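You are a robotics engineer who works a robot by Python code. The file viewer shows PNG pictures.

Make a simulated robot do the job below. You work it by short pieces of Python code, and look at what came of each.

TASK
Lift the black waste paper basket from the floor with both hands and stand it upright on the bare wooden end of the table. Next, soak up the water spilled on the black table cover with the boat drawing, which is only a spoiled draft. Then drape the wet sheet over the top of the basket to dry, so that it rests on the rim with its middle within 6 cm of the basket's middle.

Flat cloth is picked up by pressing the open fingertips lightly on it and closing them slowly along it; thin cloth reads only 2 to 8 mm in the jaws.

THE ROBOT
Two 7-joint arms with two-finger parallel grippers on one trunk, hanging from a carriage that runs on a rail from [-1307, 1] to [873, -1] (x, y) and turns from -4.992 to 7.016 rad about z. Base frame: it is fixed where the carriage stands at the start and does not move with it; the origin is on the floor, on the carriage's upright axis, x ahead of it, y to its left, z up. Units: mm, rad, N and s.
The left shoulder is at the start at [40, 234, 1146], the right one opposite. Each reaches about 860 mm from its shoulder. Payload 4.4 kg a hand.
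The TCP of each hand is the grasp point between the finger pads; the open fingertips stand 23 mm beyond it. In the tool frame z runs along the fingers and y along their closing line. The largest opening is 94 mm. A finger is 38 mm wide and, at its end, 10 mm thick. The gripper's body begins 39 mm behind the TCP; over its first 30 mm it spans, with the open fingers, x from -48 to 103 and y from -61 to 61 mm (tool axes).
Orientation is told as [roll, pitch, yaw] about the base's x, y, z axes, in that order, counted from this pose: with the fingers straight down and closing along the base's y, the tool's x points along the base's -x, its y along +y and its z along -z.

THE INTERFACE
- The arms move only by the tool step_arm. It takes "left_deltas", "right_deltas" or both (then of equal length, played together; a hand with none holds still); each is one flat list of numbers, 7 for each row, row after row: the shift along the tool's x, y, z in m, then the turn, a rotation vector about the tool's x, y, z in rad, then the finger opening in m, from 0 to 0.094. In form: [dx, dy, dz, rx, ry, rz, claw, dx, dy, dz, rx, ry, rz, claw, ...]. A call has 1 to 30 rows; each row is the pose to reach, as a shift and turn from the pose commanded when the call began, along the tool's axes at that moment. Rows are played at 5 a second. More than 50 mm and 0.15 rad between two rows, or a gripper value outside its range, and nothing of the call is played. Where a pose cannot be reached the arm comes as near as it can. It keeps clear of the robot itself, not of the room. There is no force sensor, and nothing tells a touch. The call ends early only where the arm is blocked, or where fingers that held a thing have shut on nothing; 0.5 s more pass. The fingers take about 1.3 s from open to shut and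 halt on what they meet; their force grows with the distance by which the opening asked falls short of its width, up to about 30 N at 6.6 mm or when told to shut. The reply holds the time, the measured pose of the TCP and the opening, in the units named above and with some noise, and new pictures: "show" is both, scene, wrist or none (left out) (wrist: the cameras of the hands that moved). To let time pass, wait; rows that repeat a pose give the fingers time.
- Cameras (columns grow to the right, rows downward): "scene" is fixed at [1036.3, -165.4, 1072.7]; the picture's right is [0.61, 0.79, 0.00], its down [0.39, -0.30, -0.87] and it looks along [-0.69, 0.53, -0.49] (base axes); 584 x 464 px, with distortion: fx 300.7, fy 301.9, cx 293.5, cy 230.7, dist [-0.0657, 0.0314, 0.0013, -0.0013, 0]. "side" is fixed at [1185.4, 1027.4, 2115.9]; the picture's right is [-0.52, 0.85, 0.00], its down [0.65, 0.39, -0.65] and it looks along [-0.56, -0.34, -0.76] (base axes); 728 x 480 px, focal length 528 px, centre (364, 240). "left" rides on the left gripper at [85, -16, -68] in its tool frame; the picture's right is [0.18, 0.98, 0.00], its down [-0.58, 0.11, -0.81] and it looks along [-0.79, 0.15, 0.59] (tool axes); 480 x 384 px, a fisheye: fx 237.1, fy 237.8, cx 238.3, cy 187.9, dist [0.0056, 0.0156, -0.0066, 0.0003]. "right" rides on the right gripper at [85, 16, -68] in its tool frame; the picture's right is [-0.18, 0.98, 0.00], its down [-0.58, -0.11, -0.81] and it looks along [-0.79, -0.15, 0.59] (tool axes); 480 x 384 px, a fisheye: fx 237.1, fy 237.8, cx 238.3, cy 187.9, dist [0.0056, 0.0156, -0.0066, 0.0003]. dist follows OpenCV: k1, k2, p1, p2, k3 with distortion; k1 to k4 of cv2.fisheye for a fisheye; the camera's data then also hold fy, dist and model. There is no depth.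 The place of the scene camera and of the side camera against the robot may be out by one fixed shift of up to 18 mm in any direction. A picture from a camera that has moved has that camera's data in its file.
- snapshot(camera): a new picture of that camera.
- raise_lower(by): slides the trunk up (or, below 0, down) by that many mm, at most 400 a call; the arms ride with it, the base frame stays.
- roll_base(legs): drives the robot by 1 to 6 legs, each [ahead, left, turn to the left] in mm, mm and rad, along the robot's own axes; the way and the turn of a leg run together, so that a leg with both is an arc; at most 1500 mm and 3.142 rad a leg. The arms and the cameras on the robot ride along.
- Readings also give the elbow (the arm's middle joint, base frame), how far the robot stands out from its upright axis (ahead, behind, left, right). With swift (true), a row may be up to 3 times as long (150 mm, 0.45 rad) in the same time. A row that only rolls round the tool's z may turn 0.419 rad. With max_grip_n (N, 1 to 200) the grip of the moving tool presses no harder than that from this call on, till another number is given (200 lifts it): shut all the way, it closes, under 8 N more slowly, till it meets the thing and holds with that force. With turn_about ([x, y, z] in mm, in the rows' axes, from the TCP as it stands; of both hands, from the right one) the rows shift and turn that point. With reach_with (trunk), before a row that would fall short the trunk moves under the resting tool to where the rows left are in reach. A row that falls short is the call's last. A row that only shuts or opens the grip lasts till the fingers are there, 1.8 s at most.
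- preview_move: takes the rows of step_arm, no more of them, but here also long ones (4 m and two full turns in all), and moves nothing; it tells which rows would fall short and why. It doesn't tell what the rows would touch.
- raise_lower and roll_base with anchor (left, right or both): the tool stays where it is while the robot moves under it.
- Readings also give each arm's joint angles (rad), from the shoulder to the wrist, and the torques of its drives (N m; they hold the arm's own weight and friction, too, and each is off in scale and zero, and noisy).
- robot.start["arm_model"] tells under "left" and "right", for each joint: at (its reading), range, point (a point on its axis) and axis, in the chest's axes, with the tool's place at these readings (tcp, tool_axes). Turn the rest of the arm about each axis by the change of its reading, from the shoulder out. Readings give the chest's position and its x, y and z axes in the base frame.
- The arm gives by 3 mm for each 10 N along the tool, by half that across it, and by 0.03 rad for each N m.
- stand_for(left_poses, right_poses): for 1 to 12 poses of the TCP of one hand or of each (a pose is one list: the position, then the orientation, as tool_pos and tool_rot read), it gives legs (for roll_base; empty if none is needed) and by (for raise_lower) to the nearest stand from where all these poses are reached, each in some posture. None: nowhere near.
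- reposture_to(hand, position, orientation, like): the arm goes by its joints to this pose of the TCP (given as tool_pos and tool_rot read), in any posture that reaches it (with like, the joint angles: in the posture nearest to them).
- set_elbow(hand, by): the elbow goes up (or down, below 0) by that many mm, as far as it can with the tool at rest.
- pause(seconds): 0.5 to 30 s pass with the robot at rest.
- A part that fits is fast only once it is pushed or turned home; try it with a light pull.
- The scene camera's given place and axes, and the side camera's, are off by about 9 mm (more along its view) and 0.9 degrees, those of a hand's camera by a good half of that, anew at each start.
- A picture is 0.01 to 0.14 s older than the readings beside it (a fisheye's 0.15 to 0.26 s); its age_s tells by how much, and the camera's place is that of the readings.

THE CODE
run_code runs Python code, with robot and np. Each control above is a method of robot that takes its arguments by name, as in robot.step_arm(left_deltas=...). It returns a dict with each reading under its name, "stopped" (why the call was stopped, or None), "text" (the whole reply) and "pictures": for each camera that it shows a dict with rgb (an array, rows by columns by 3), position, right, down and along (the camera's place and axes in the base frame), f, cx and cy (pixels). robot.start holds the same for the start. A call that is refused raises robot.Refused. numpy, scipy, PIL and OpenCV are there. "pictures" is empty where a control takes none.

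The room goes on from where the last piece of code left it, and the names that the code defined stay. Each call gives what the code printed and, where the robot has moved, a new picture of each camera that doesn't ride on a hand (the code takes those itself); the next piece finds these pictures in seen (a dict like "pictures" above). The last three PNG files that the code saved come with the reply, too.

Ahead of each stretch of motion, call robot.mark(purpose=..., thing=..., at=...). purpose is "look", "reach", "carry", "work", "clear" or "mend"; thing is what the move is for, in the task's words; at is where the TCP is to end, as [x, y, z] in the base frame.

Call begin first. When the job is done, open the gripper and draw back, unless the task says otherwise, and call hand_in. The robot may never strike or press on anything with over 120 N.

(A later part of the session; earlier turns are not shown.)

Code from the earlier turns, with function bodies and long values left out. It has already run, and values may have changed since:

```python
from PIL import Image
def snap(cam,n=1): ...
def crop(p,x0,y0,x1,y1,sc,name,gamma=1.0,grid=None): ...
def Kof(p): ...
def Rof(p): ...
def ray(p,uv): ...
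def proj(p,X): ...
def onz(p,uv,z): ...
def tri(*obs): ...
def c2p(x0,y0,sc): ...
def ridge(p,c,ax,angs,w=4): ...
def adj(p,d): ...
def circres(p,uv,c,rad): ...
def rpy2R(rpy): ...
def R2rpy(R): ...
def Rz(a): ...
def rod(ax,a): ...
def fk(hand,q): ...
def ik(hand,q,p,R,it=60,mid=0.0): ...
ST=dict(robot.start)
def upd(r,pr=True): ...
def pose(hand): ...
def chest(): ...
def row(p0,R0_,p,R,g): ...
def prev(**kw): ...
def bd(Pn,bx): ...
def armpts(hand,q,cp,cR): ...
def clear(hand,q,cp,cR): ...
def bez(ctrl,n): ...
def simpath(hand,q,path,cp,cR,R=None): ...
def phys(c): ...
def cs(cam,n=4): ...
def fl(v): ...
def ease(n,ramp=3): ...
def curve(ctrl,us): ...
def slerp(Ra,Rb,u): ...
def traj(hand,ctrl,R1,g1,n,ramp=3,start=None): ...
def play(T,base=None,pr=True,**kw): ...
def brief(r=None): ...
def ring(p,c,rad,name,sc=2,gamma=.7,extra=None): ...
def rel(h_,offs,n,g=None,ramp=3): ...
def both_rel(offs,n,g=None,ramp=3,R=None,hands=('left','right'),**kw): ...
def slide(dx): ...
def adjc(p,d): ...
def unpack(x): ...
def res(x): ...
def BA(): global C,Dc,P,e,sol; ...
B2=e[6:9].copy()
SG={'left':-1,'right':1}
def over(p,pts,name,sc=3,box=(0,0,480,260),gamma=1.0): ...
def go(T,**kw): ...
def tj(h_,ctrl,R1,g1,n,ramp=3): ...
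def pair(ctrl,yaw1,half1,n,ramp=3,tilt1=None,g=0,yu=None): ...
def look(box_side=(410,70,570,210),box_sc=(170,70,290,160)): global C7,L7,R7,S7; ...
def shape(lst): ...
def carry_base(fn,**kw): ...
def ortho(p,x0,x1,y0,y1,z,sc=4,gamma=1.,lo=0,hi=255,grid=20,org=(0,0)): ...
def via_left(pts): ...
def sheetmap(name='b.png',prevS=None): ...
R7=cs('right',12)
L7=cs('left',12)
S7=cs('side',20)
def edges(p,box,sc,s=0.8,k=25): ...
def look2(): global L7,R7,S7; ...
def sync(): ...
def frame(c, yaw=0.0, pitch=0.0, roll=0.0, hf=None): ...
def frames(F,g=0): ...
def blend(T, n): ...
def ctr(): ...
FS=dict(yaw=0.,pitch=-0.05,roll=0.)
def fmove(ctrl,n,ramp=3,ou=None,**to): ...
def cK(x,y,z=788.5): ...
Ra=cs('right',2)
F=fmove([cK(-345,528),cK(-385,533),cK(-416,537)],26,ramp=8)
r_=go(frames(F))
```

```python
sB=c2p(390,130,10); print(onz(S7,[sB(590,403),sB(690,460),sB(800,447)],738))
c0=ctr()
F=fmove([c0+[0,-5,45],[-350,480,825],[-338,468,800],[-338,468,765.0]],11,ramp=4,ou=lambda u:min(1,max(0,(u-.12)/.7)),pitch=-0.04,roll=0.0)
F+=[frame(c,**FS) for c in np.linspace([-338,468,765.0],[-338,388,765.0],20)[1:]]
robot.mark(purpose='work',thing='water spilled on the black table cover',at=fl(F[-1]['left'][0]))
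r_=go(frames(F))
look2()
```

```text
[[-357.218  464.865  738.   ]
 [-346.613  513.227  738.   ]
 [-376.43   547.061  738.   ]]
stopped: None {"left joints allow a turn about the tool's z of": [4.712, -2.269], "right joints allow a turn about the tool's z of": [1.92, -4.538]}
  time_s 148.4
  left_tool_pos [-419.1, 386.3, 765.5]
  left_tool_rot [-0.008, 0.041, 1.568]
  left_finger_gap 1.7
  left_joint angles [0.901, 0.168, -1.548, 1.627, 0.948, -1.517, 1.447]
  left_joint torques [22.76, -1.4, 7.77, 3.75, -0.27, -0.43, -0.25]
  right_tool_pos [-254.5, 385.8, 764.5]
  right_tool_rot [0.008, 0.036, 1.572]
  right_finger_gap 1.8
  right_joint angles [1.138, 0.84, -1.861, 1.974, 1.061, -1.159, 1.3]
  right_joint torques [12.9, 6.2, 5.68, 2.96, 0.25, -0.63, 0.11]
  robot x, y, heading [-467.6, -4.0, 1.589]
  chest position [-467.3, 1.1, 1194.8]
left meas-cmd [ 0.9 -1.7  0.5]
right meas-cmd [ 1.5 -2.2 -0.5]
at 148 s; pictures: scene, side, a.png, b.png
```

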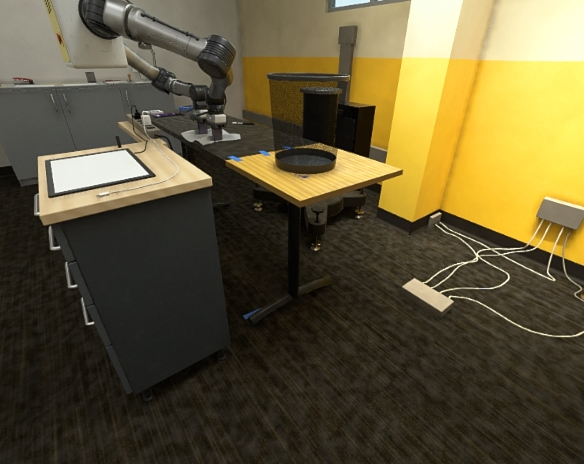

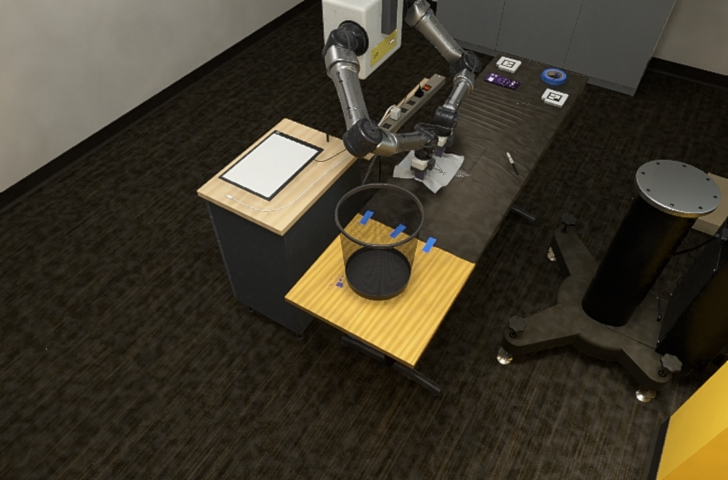

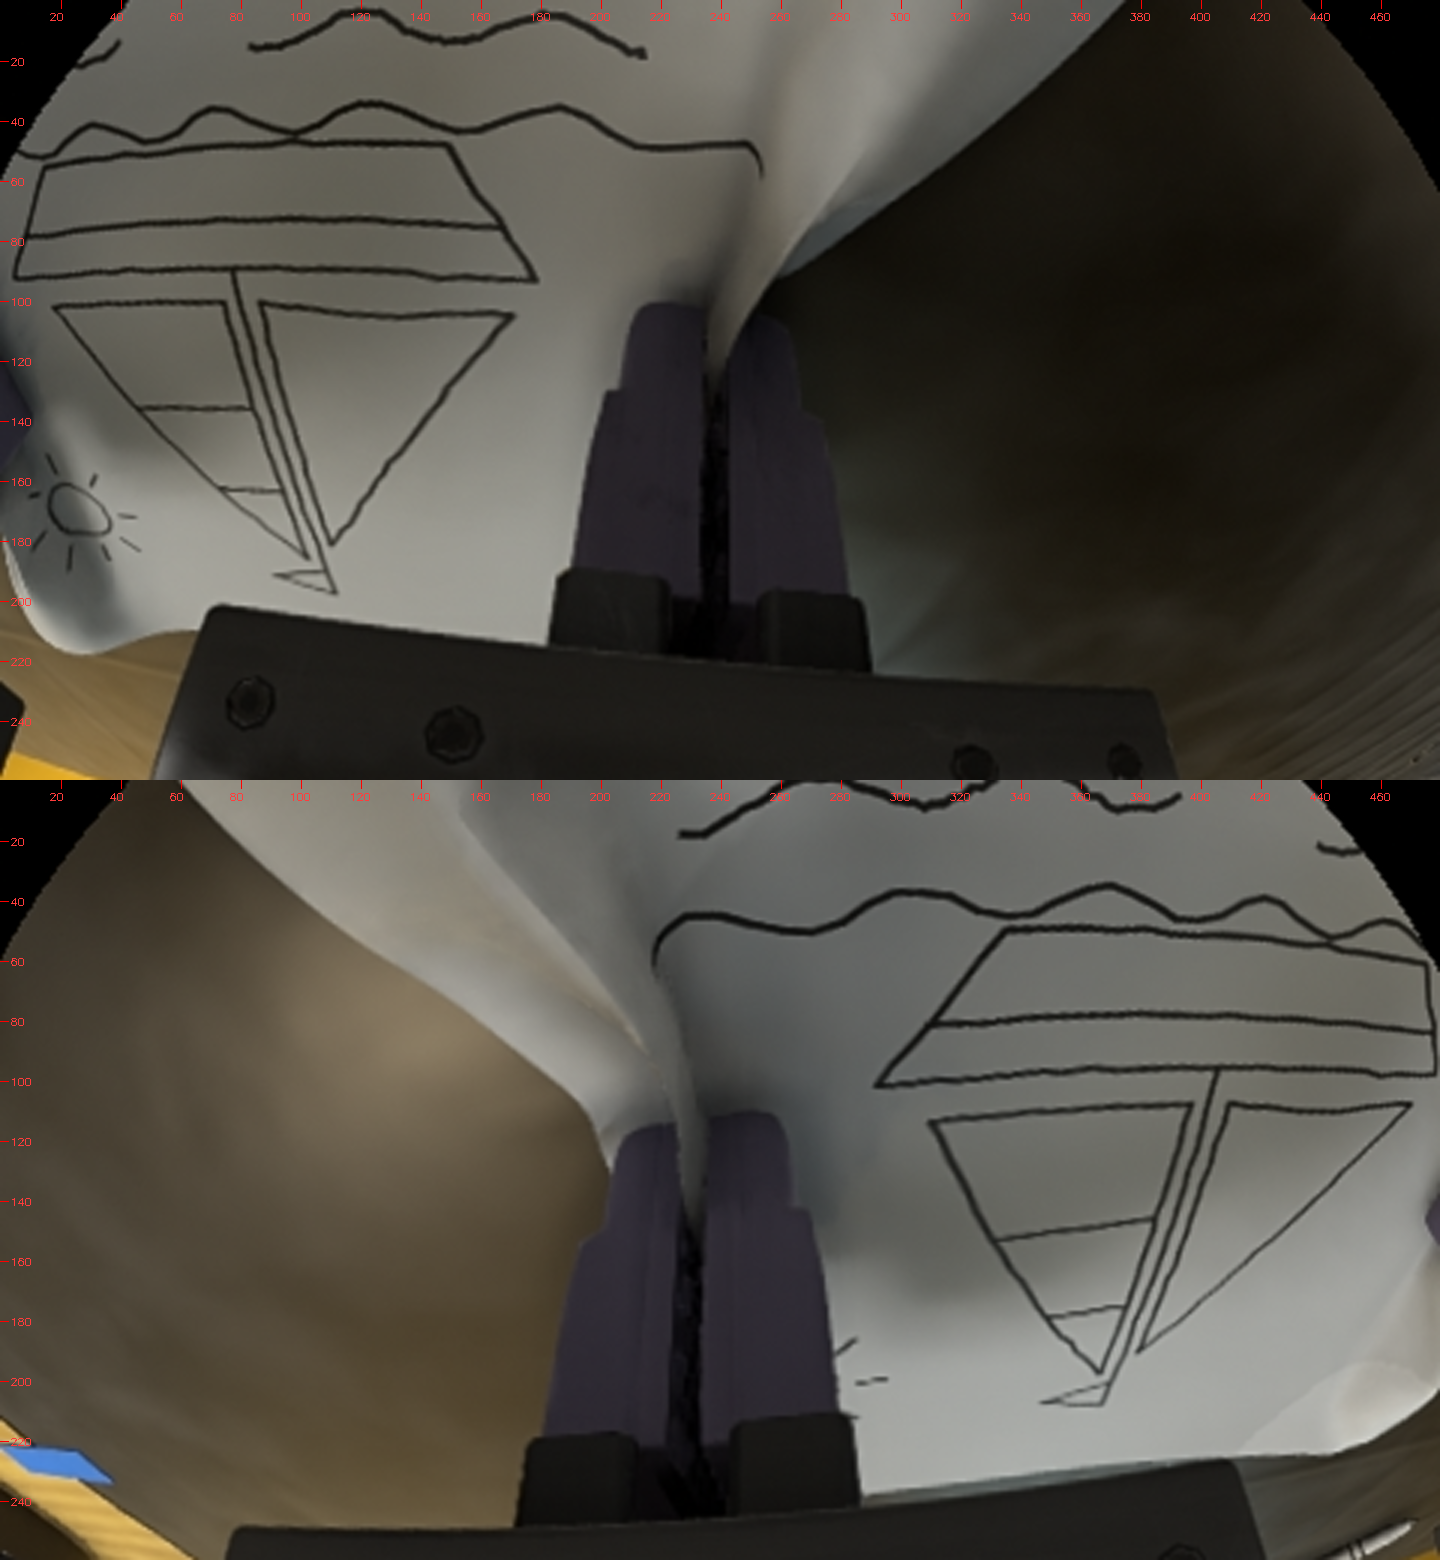

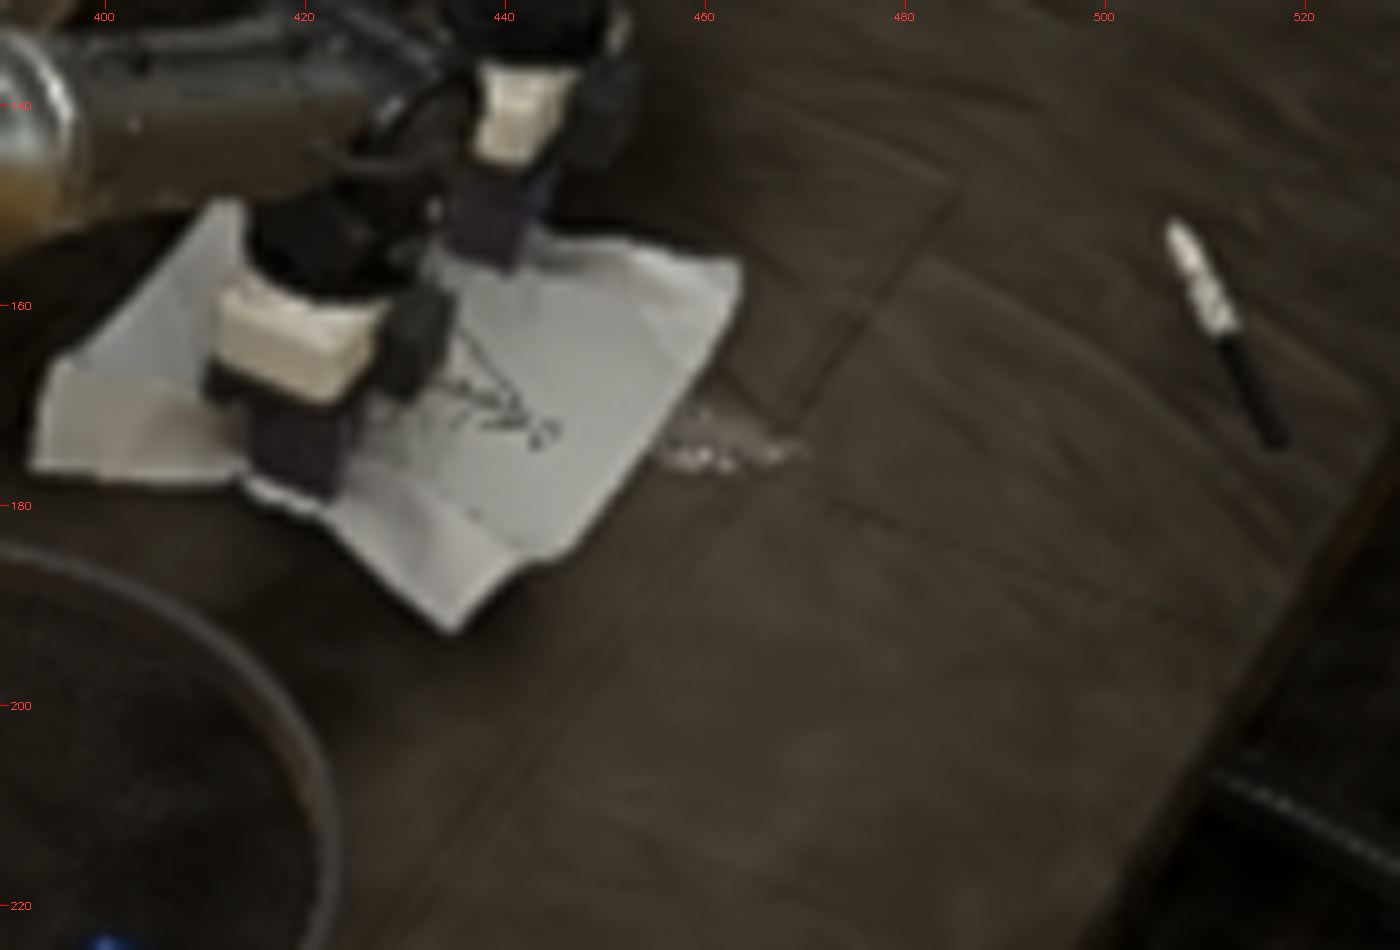

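```python
c0=ctr()
F=fmove([c0+[0,0,50],[-195,490,850]],9,pitch=0.0)
robot.mark(purpose='carry',thing='wet sheet',at=fl(F[-1]['left'][0]))
r_=go(frames(F))
look2()
Image.fromarray(ortho(L7,-500,-280,400,640,738,4,1,0,130)).save('c.png')
```

```text
stopped: None {"left joints allow a turn about the tool's z of": [4.189, -1.92], "right joints allow a turn about the tool's z of": [2.269, -3.665]}
  time_s 150.6
  left_tool_pos [-276.6, 488.2, 851.2]
  left_tool_rot [-0.007, 0.005, 1.568]
  left_finger_gap 1.7
  left_joint angles [1.1, -0.283, -1.431, 0.984, 1.051, -1.532, 1.222]
  left_joint torques [27.56, -2.77, 6.04, 2.42, -0.49, -0.66, -0.22]
  right_tool_pos [-112.8, 488.4, 849.9]
  right_tool_rot [0.005, 0.0, 1.574]
  right_finger_gap 1.8
  right_joint angles [1.333, 1.061, -1.78, 1.759, 1.37, -1.183, 0.764]
  right_joint torques [15.66, 6.6, 8.03, 0.16, -0.49, -0.76, 0.05]
  robot x, y, heading [-467.6, -4.0, 1.589]
  chest position [-467.8, 1.2, 1193.8]
left meas-cmd [ 0.4 -1.8  1.2]
right meas-cmd [ 0.2 -1.6 -0.1]
at 151 s; pictures: scene, side, a.png, b.png, c.png
```

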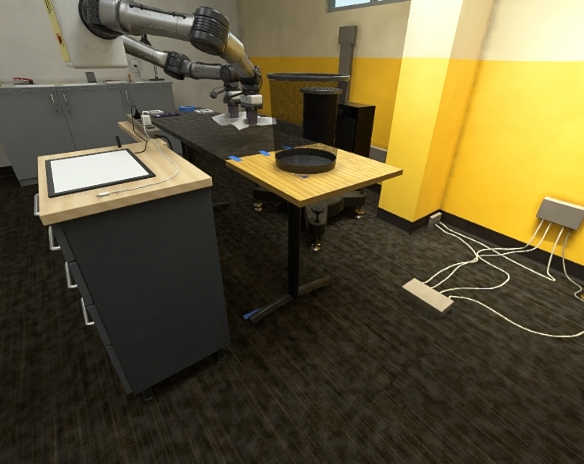

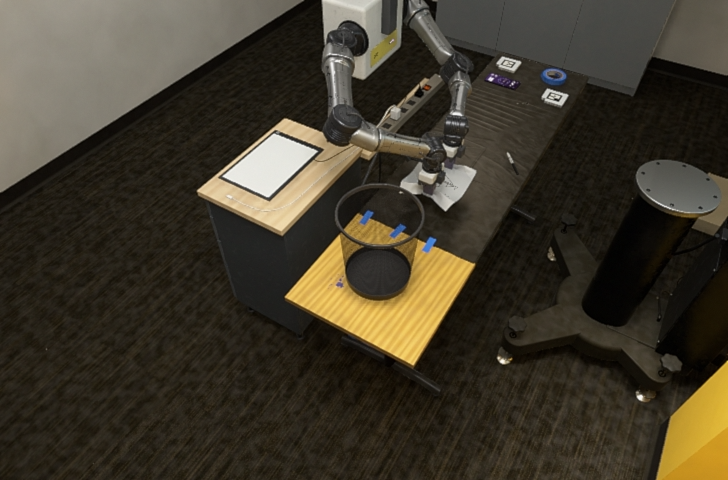

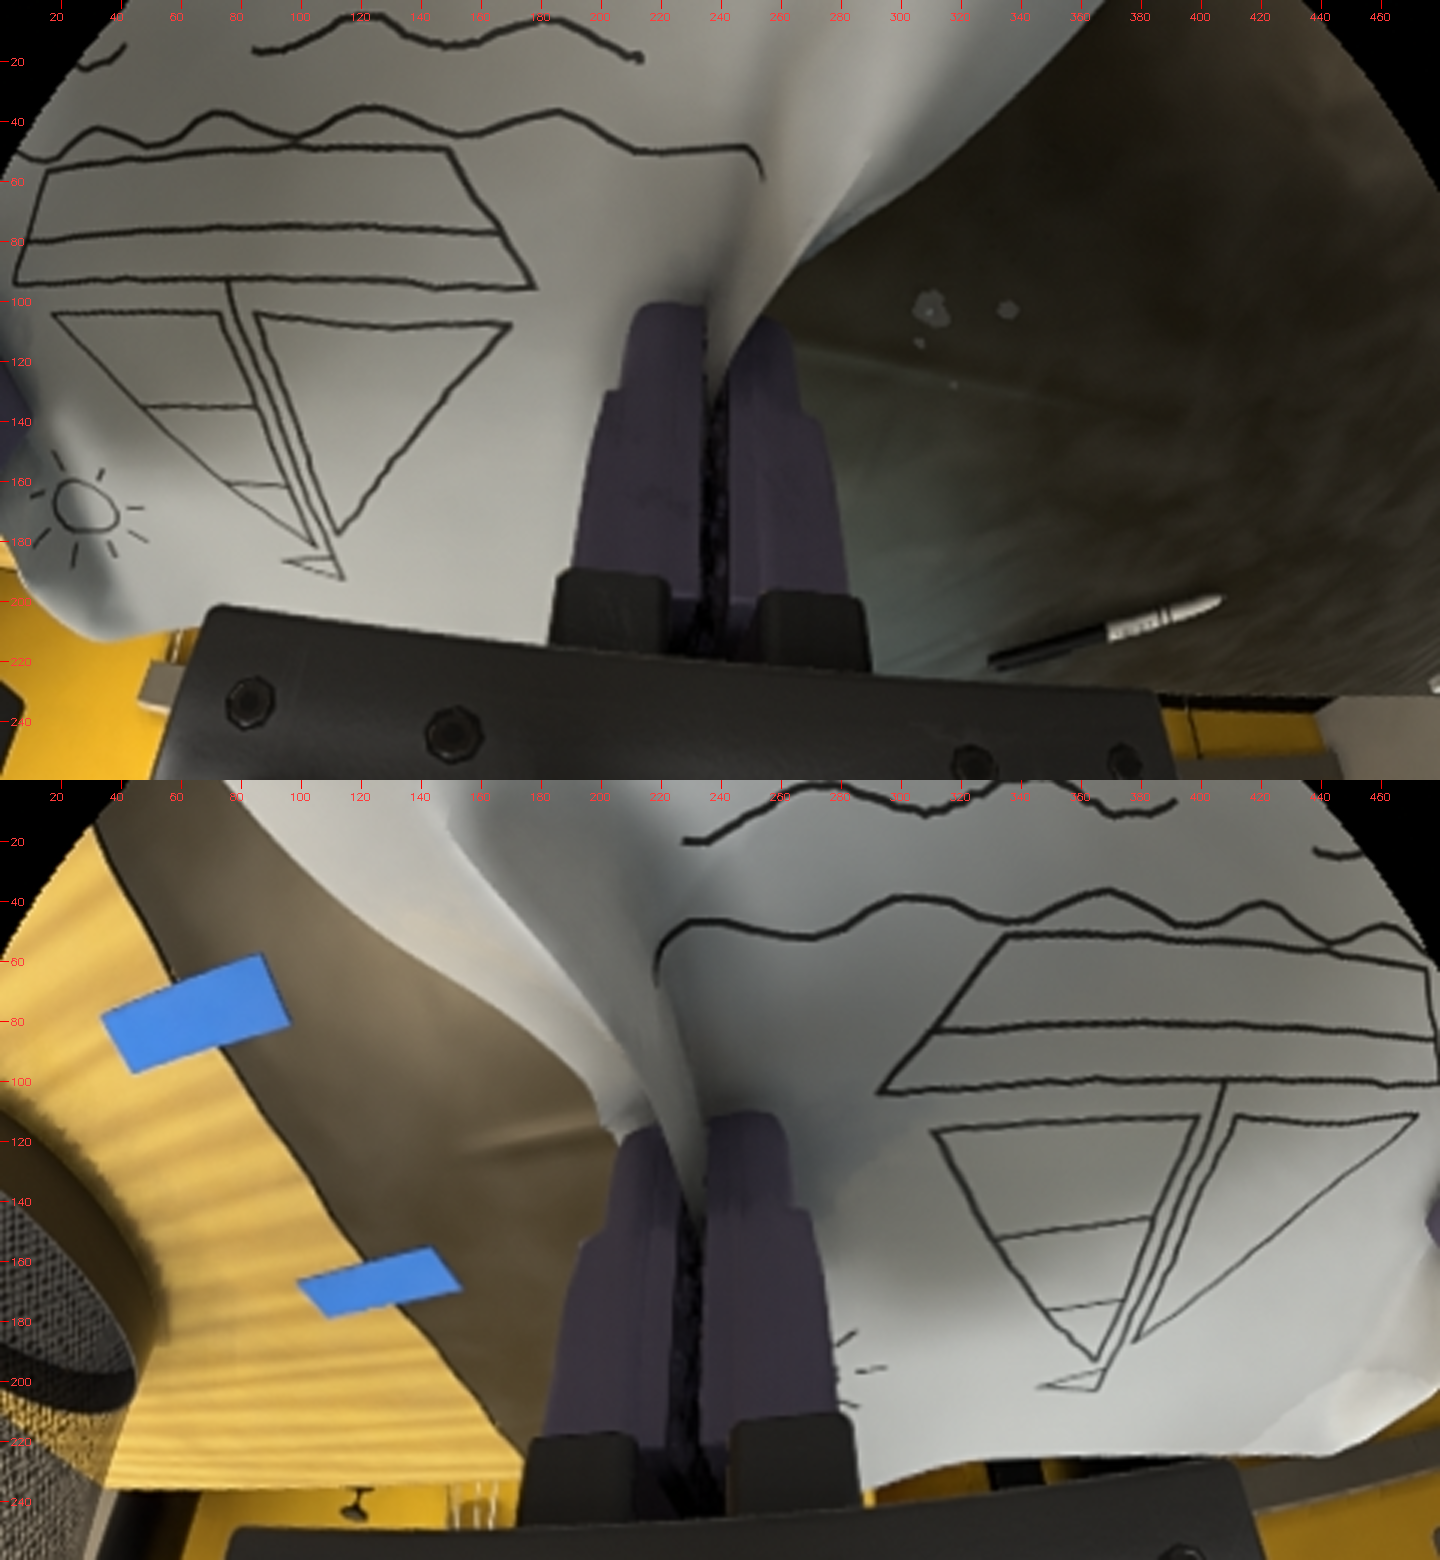

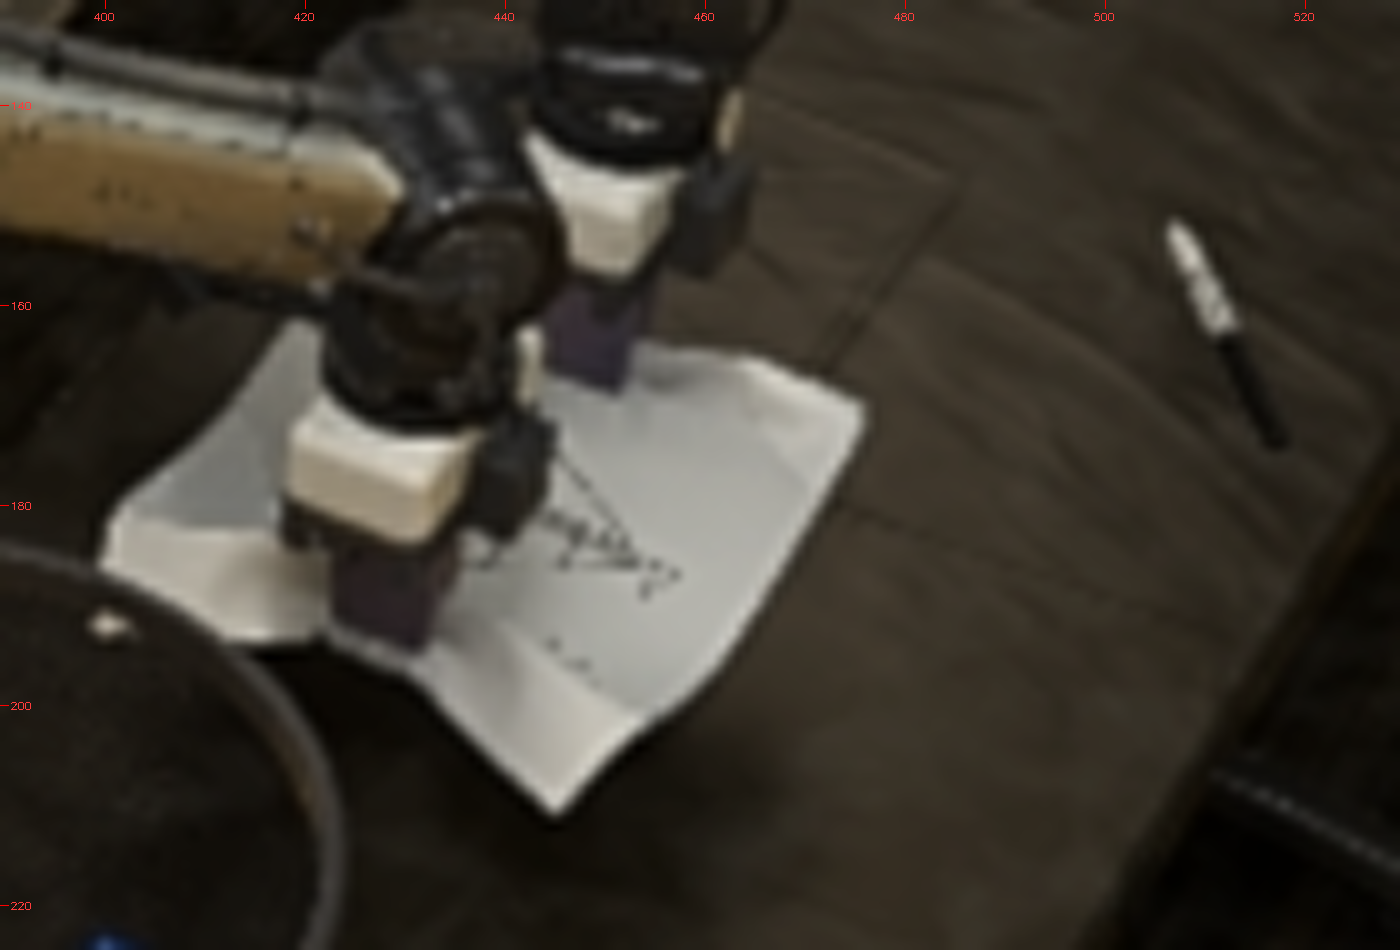

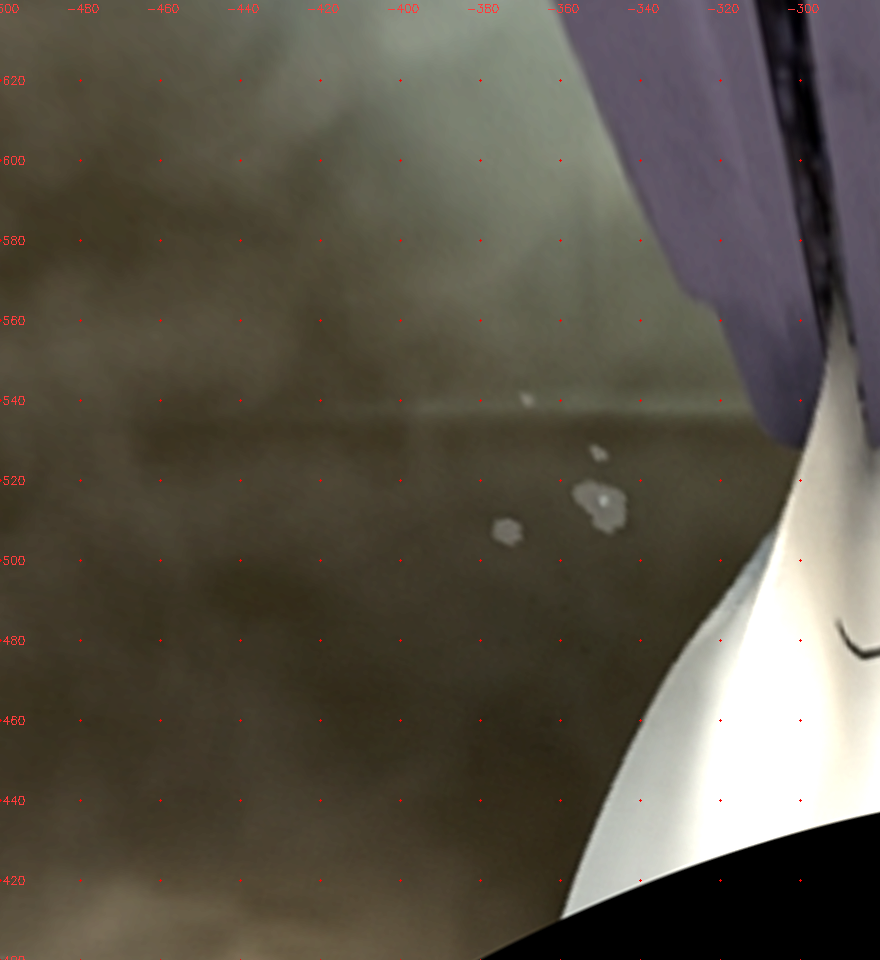

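```python
def cL(x,y,z=765.3): return np.array([x+81.7,y,z+6.55])
F=fmove([cL(-326,545,800),cL(-327,549)],7,pitch=0.08,roll=-0.08)
F+=[frame(c,**FS) for c in np.linspace(cL(-327,549),cL(-360,551),24)[1:]]
t_=prev(**{h_:[F[i][h_] for i in(3,6,29)] for h_ in SG}); print(t_)
if t_.startswith('every'):
    robot.mark(purpose='work',thing='water spilled on the black table cover',at=fl(F[-1]['left'][0]))
    r_=go(frames(F),pr=False); print(r_['stopped']); La=cs('left',2)
    c0=ctr(); F=fmove([c0+[0,0,45],[-195,490,860]],7,pitch=0.0,roll=0.0)
    robot.mark(purpose='carry',thing='wet sheet',at=[float(B2[0]-82),float(B2[1]),1056.])
    r_=go(frames(F))
    look2()
    Image.fromarray(np.hstack([ortho(q,-460,-280,420,620,738,4,1,0,130) for q in(La,L7)])).save('c.png')
```

```text
every row is in reach
left meas-cmd [0.4 0.  0.5]
right meas-cmd [ 0.7 -1.1 -0.9]
None
stopped: None {"left joints allow a turn about the tool's z of": [4.189, -1.92], "right joints allow a turn about the tool's z of": [2.269, -3.665]}
  time_s 158.8
  left_tool_pos [-277.3, 486.8, 859.4]
  left_tool_rot [-0.003, -0.003, 1.567]
  left_finger_gap 1.7
  left_joint angles [1.115, -0.276, -1.436, 1.007, 1.065, -1.545, 1.239]
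  left_joint torques [26.58, -4.47, 6.76, 3.32, -0.32, -0.2, -0.26]
  right_tool_pos [-113.2, 489.8, 859.0]
  right_tool_rot [0.004, -0.003, 1.571]
  right_finger_gap 1.8
  right_joint angles [1.346, 1.068, -1.77, 1.775, 1.374, -1.204, 0.771]
  right_joint torques [14.65, 3.76, 8.63, 0.63, -0.03, -0.2, 0.15]
  robot x, y, heading [-467.6, -4.0, 1.589]
  chest position [-467.1, 1.2, 1194.7]
left meas-cmd [-0.3 -3.2 -0.6]
right meas-cmd [-0.2 -0.2 -1. ]
at 159 s; pictures: scene, side, a.png, b.png, c.png
```

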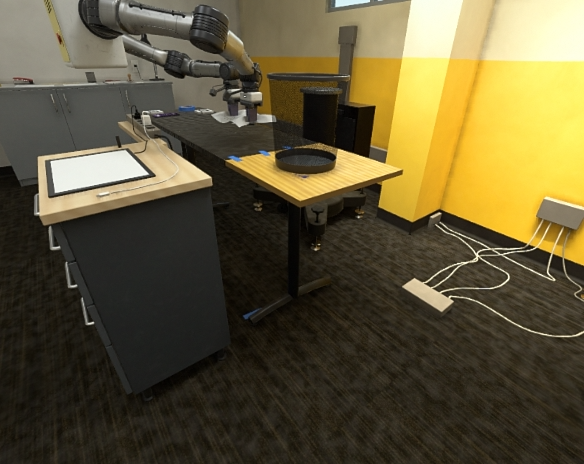

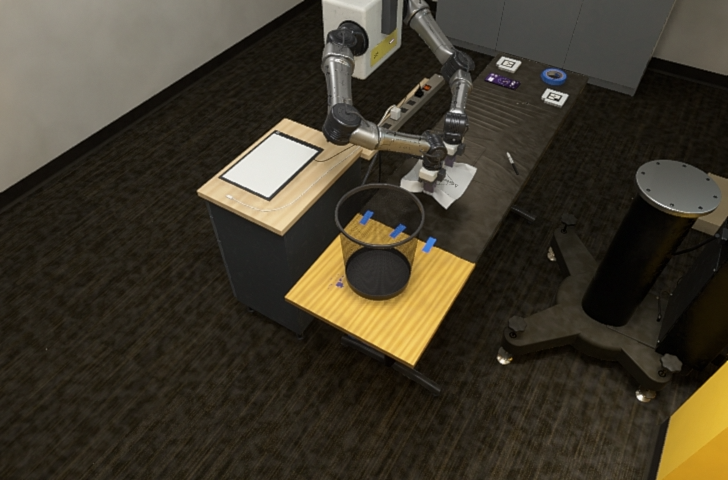

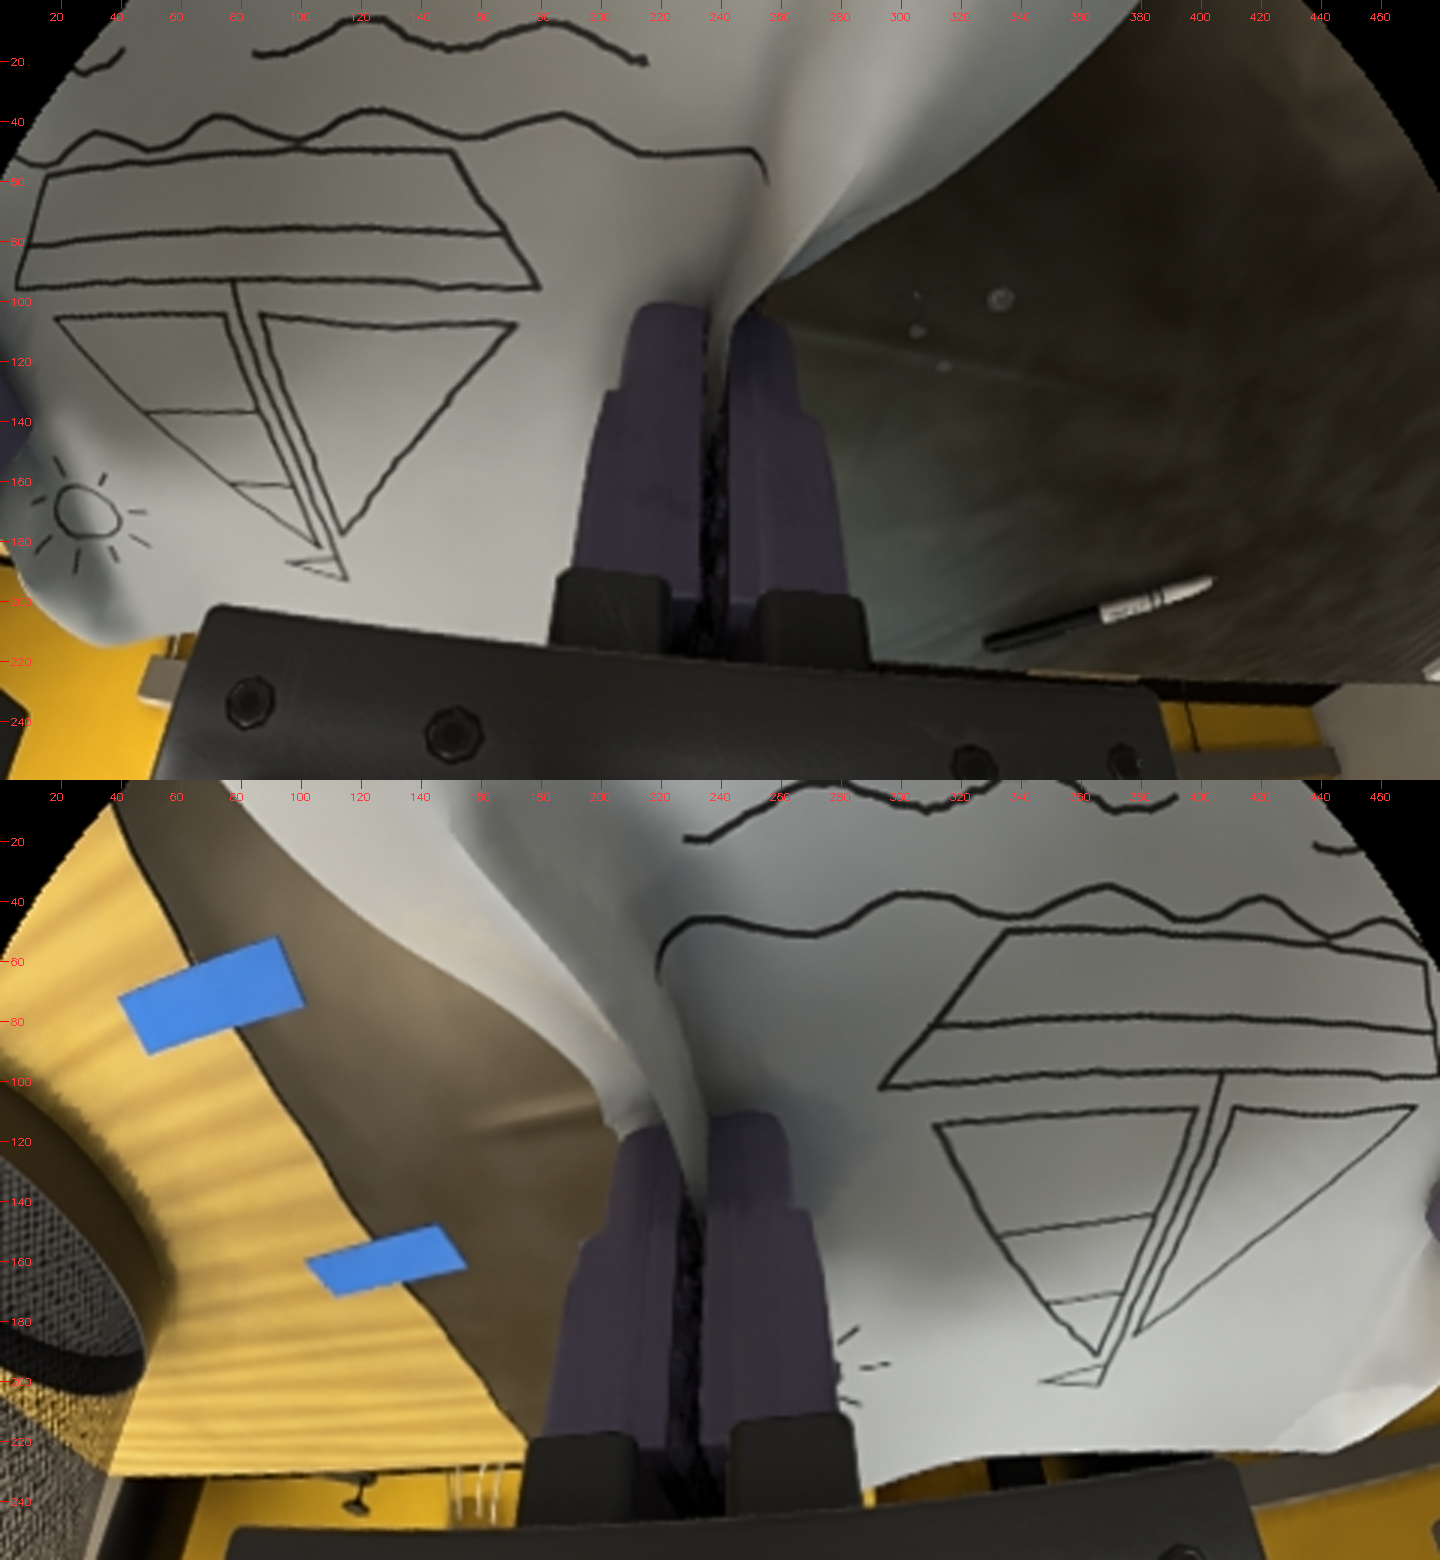

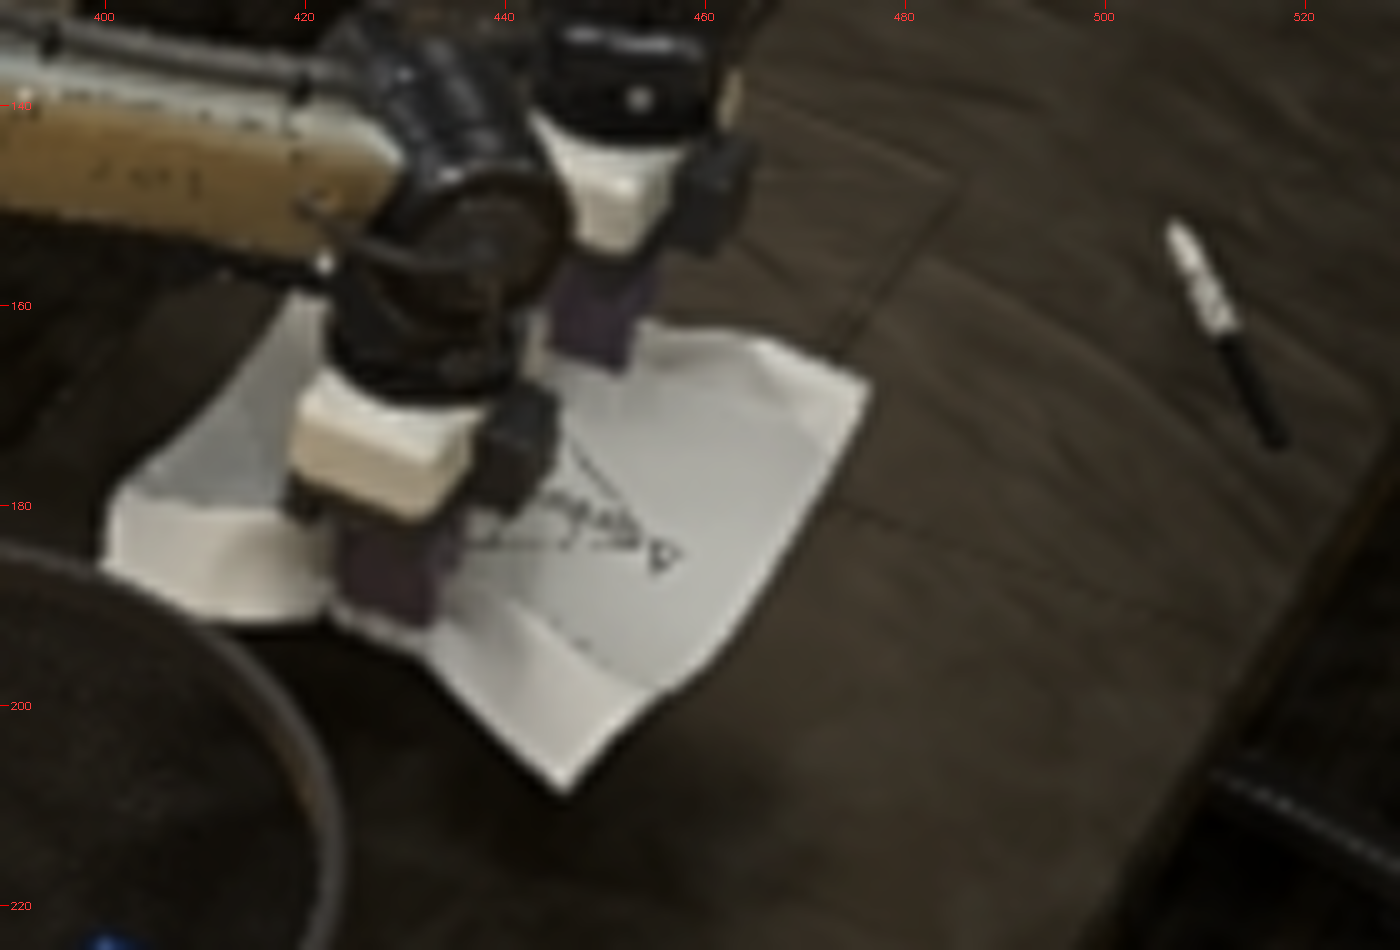

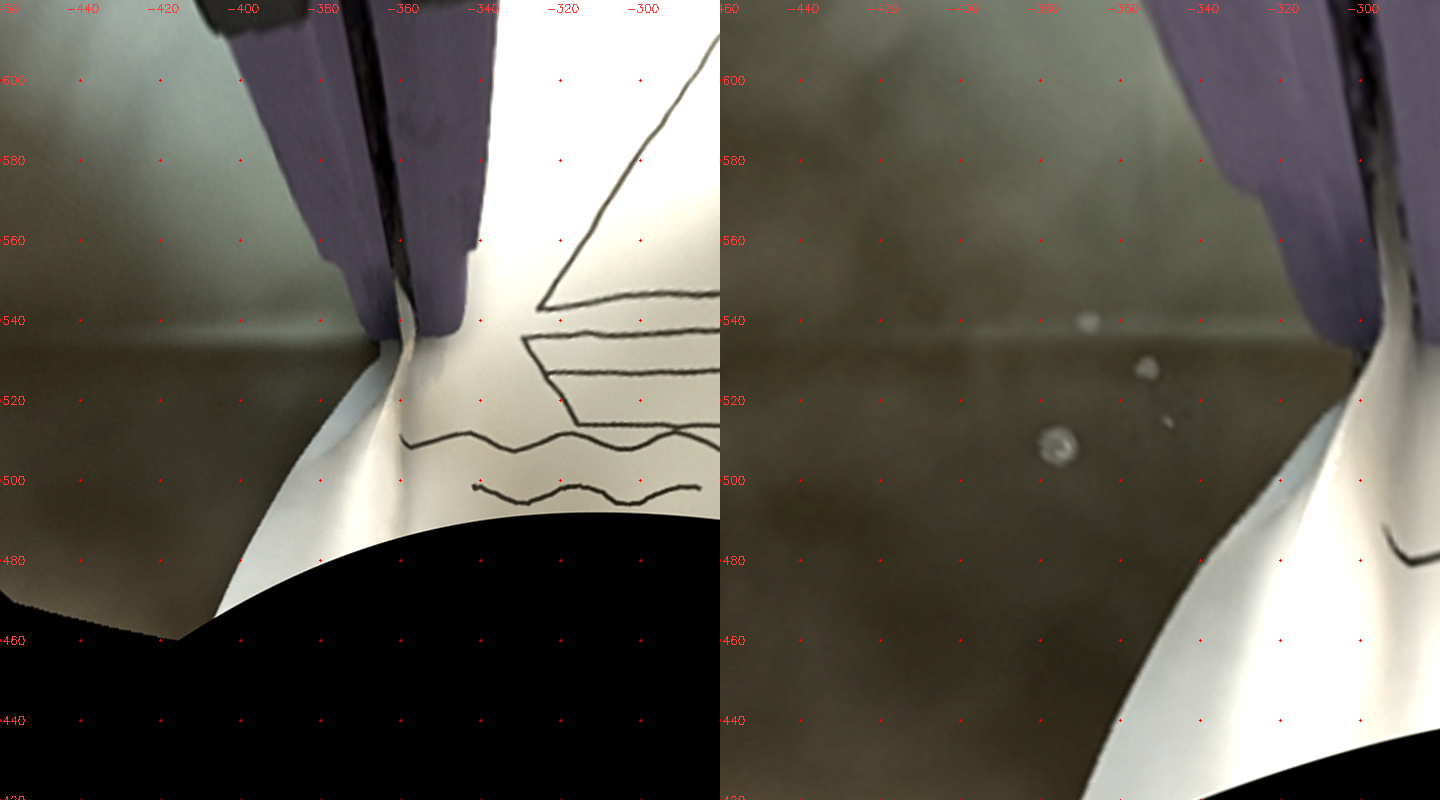

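```python
r_=upd(robot.raise_lower(by=240),False); print(r_['stopped'],ST['left_tool_pos'],ST['right_tool_pos'],ST['left_finger_gap'],ST['right_finger_gap'])
if not r_['stopped']:
    c=(pose('left')[0]+pose('right')[0])/2
    r_=upd(robot.roll_base(legs=[slide(B2[0]-4-c[0])]),False); brief(r_)
sync()
look(box_side=(310,140,450,280),box_sc=(245,20,375,110))
```

```text
None [-276.3, 487.2, 1098.5] [-113.5, 490.2, 1099.0] 1.7 1.7
stopped: None {}
  time_s 165.4
  left_tool_pos [167.6, 485.1, 1099.5]
  left_tool_rot [-0.004, -0.002, 1.561]
  left_finger_gap 1.6
  left_joint angles [1.119, -0.276, -1.44, 1.009, 1.068, -1.541, 1.241]
  left_joint torques [27.42, -4.79, 6.97, 2.65, -0.33, -0.4, -0.28]
  right_tool_pos [330.9, 485.6, 1099.7]
  right_tool_rot [0.003, -0.002, 1.563]
  right_finger_gap 1.9
  right_joint angles [1.351, 1.066, -1.777, 1.773, 1.375, -1.201, 0.771]
  right_joint torques [15.76, 4.55, 8.56, 0.83, 0.02, -0.26, 0.04]
  robot x, y, heading [-27.5, -2.2, 1.584]
  chest position [-28.4, -0.3, 1435.7]
at 165 s; pictures: scene, side, a.png, b.png, c.png
```

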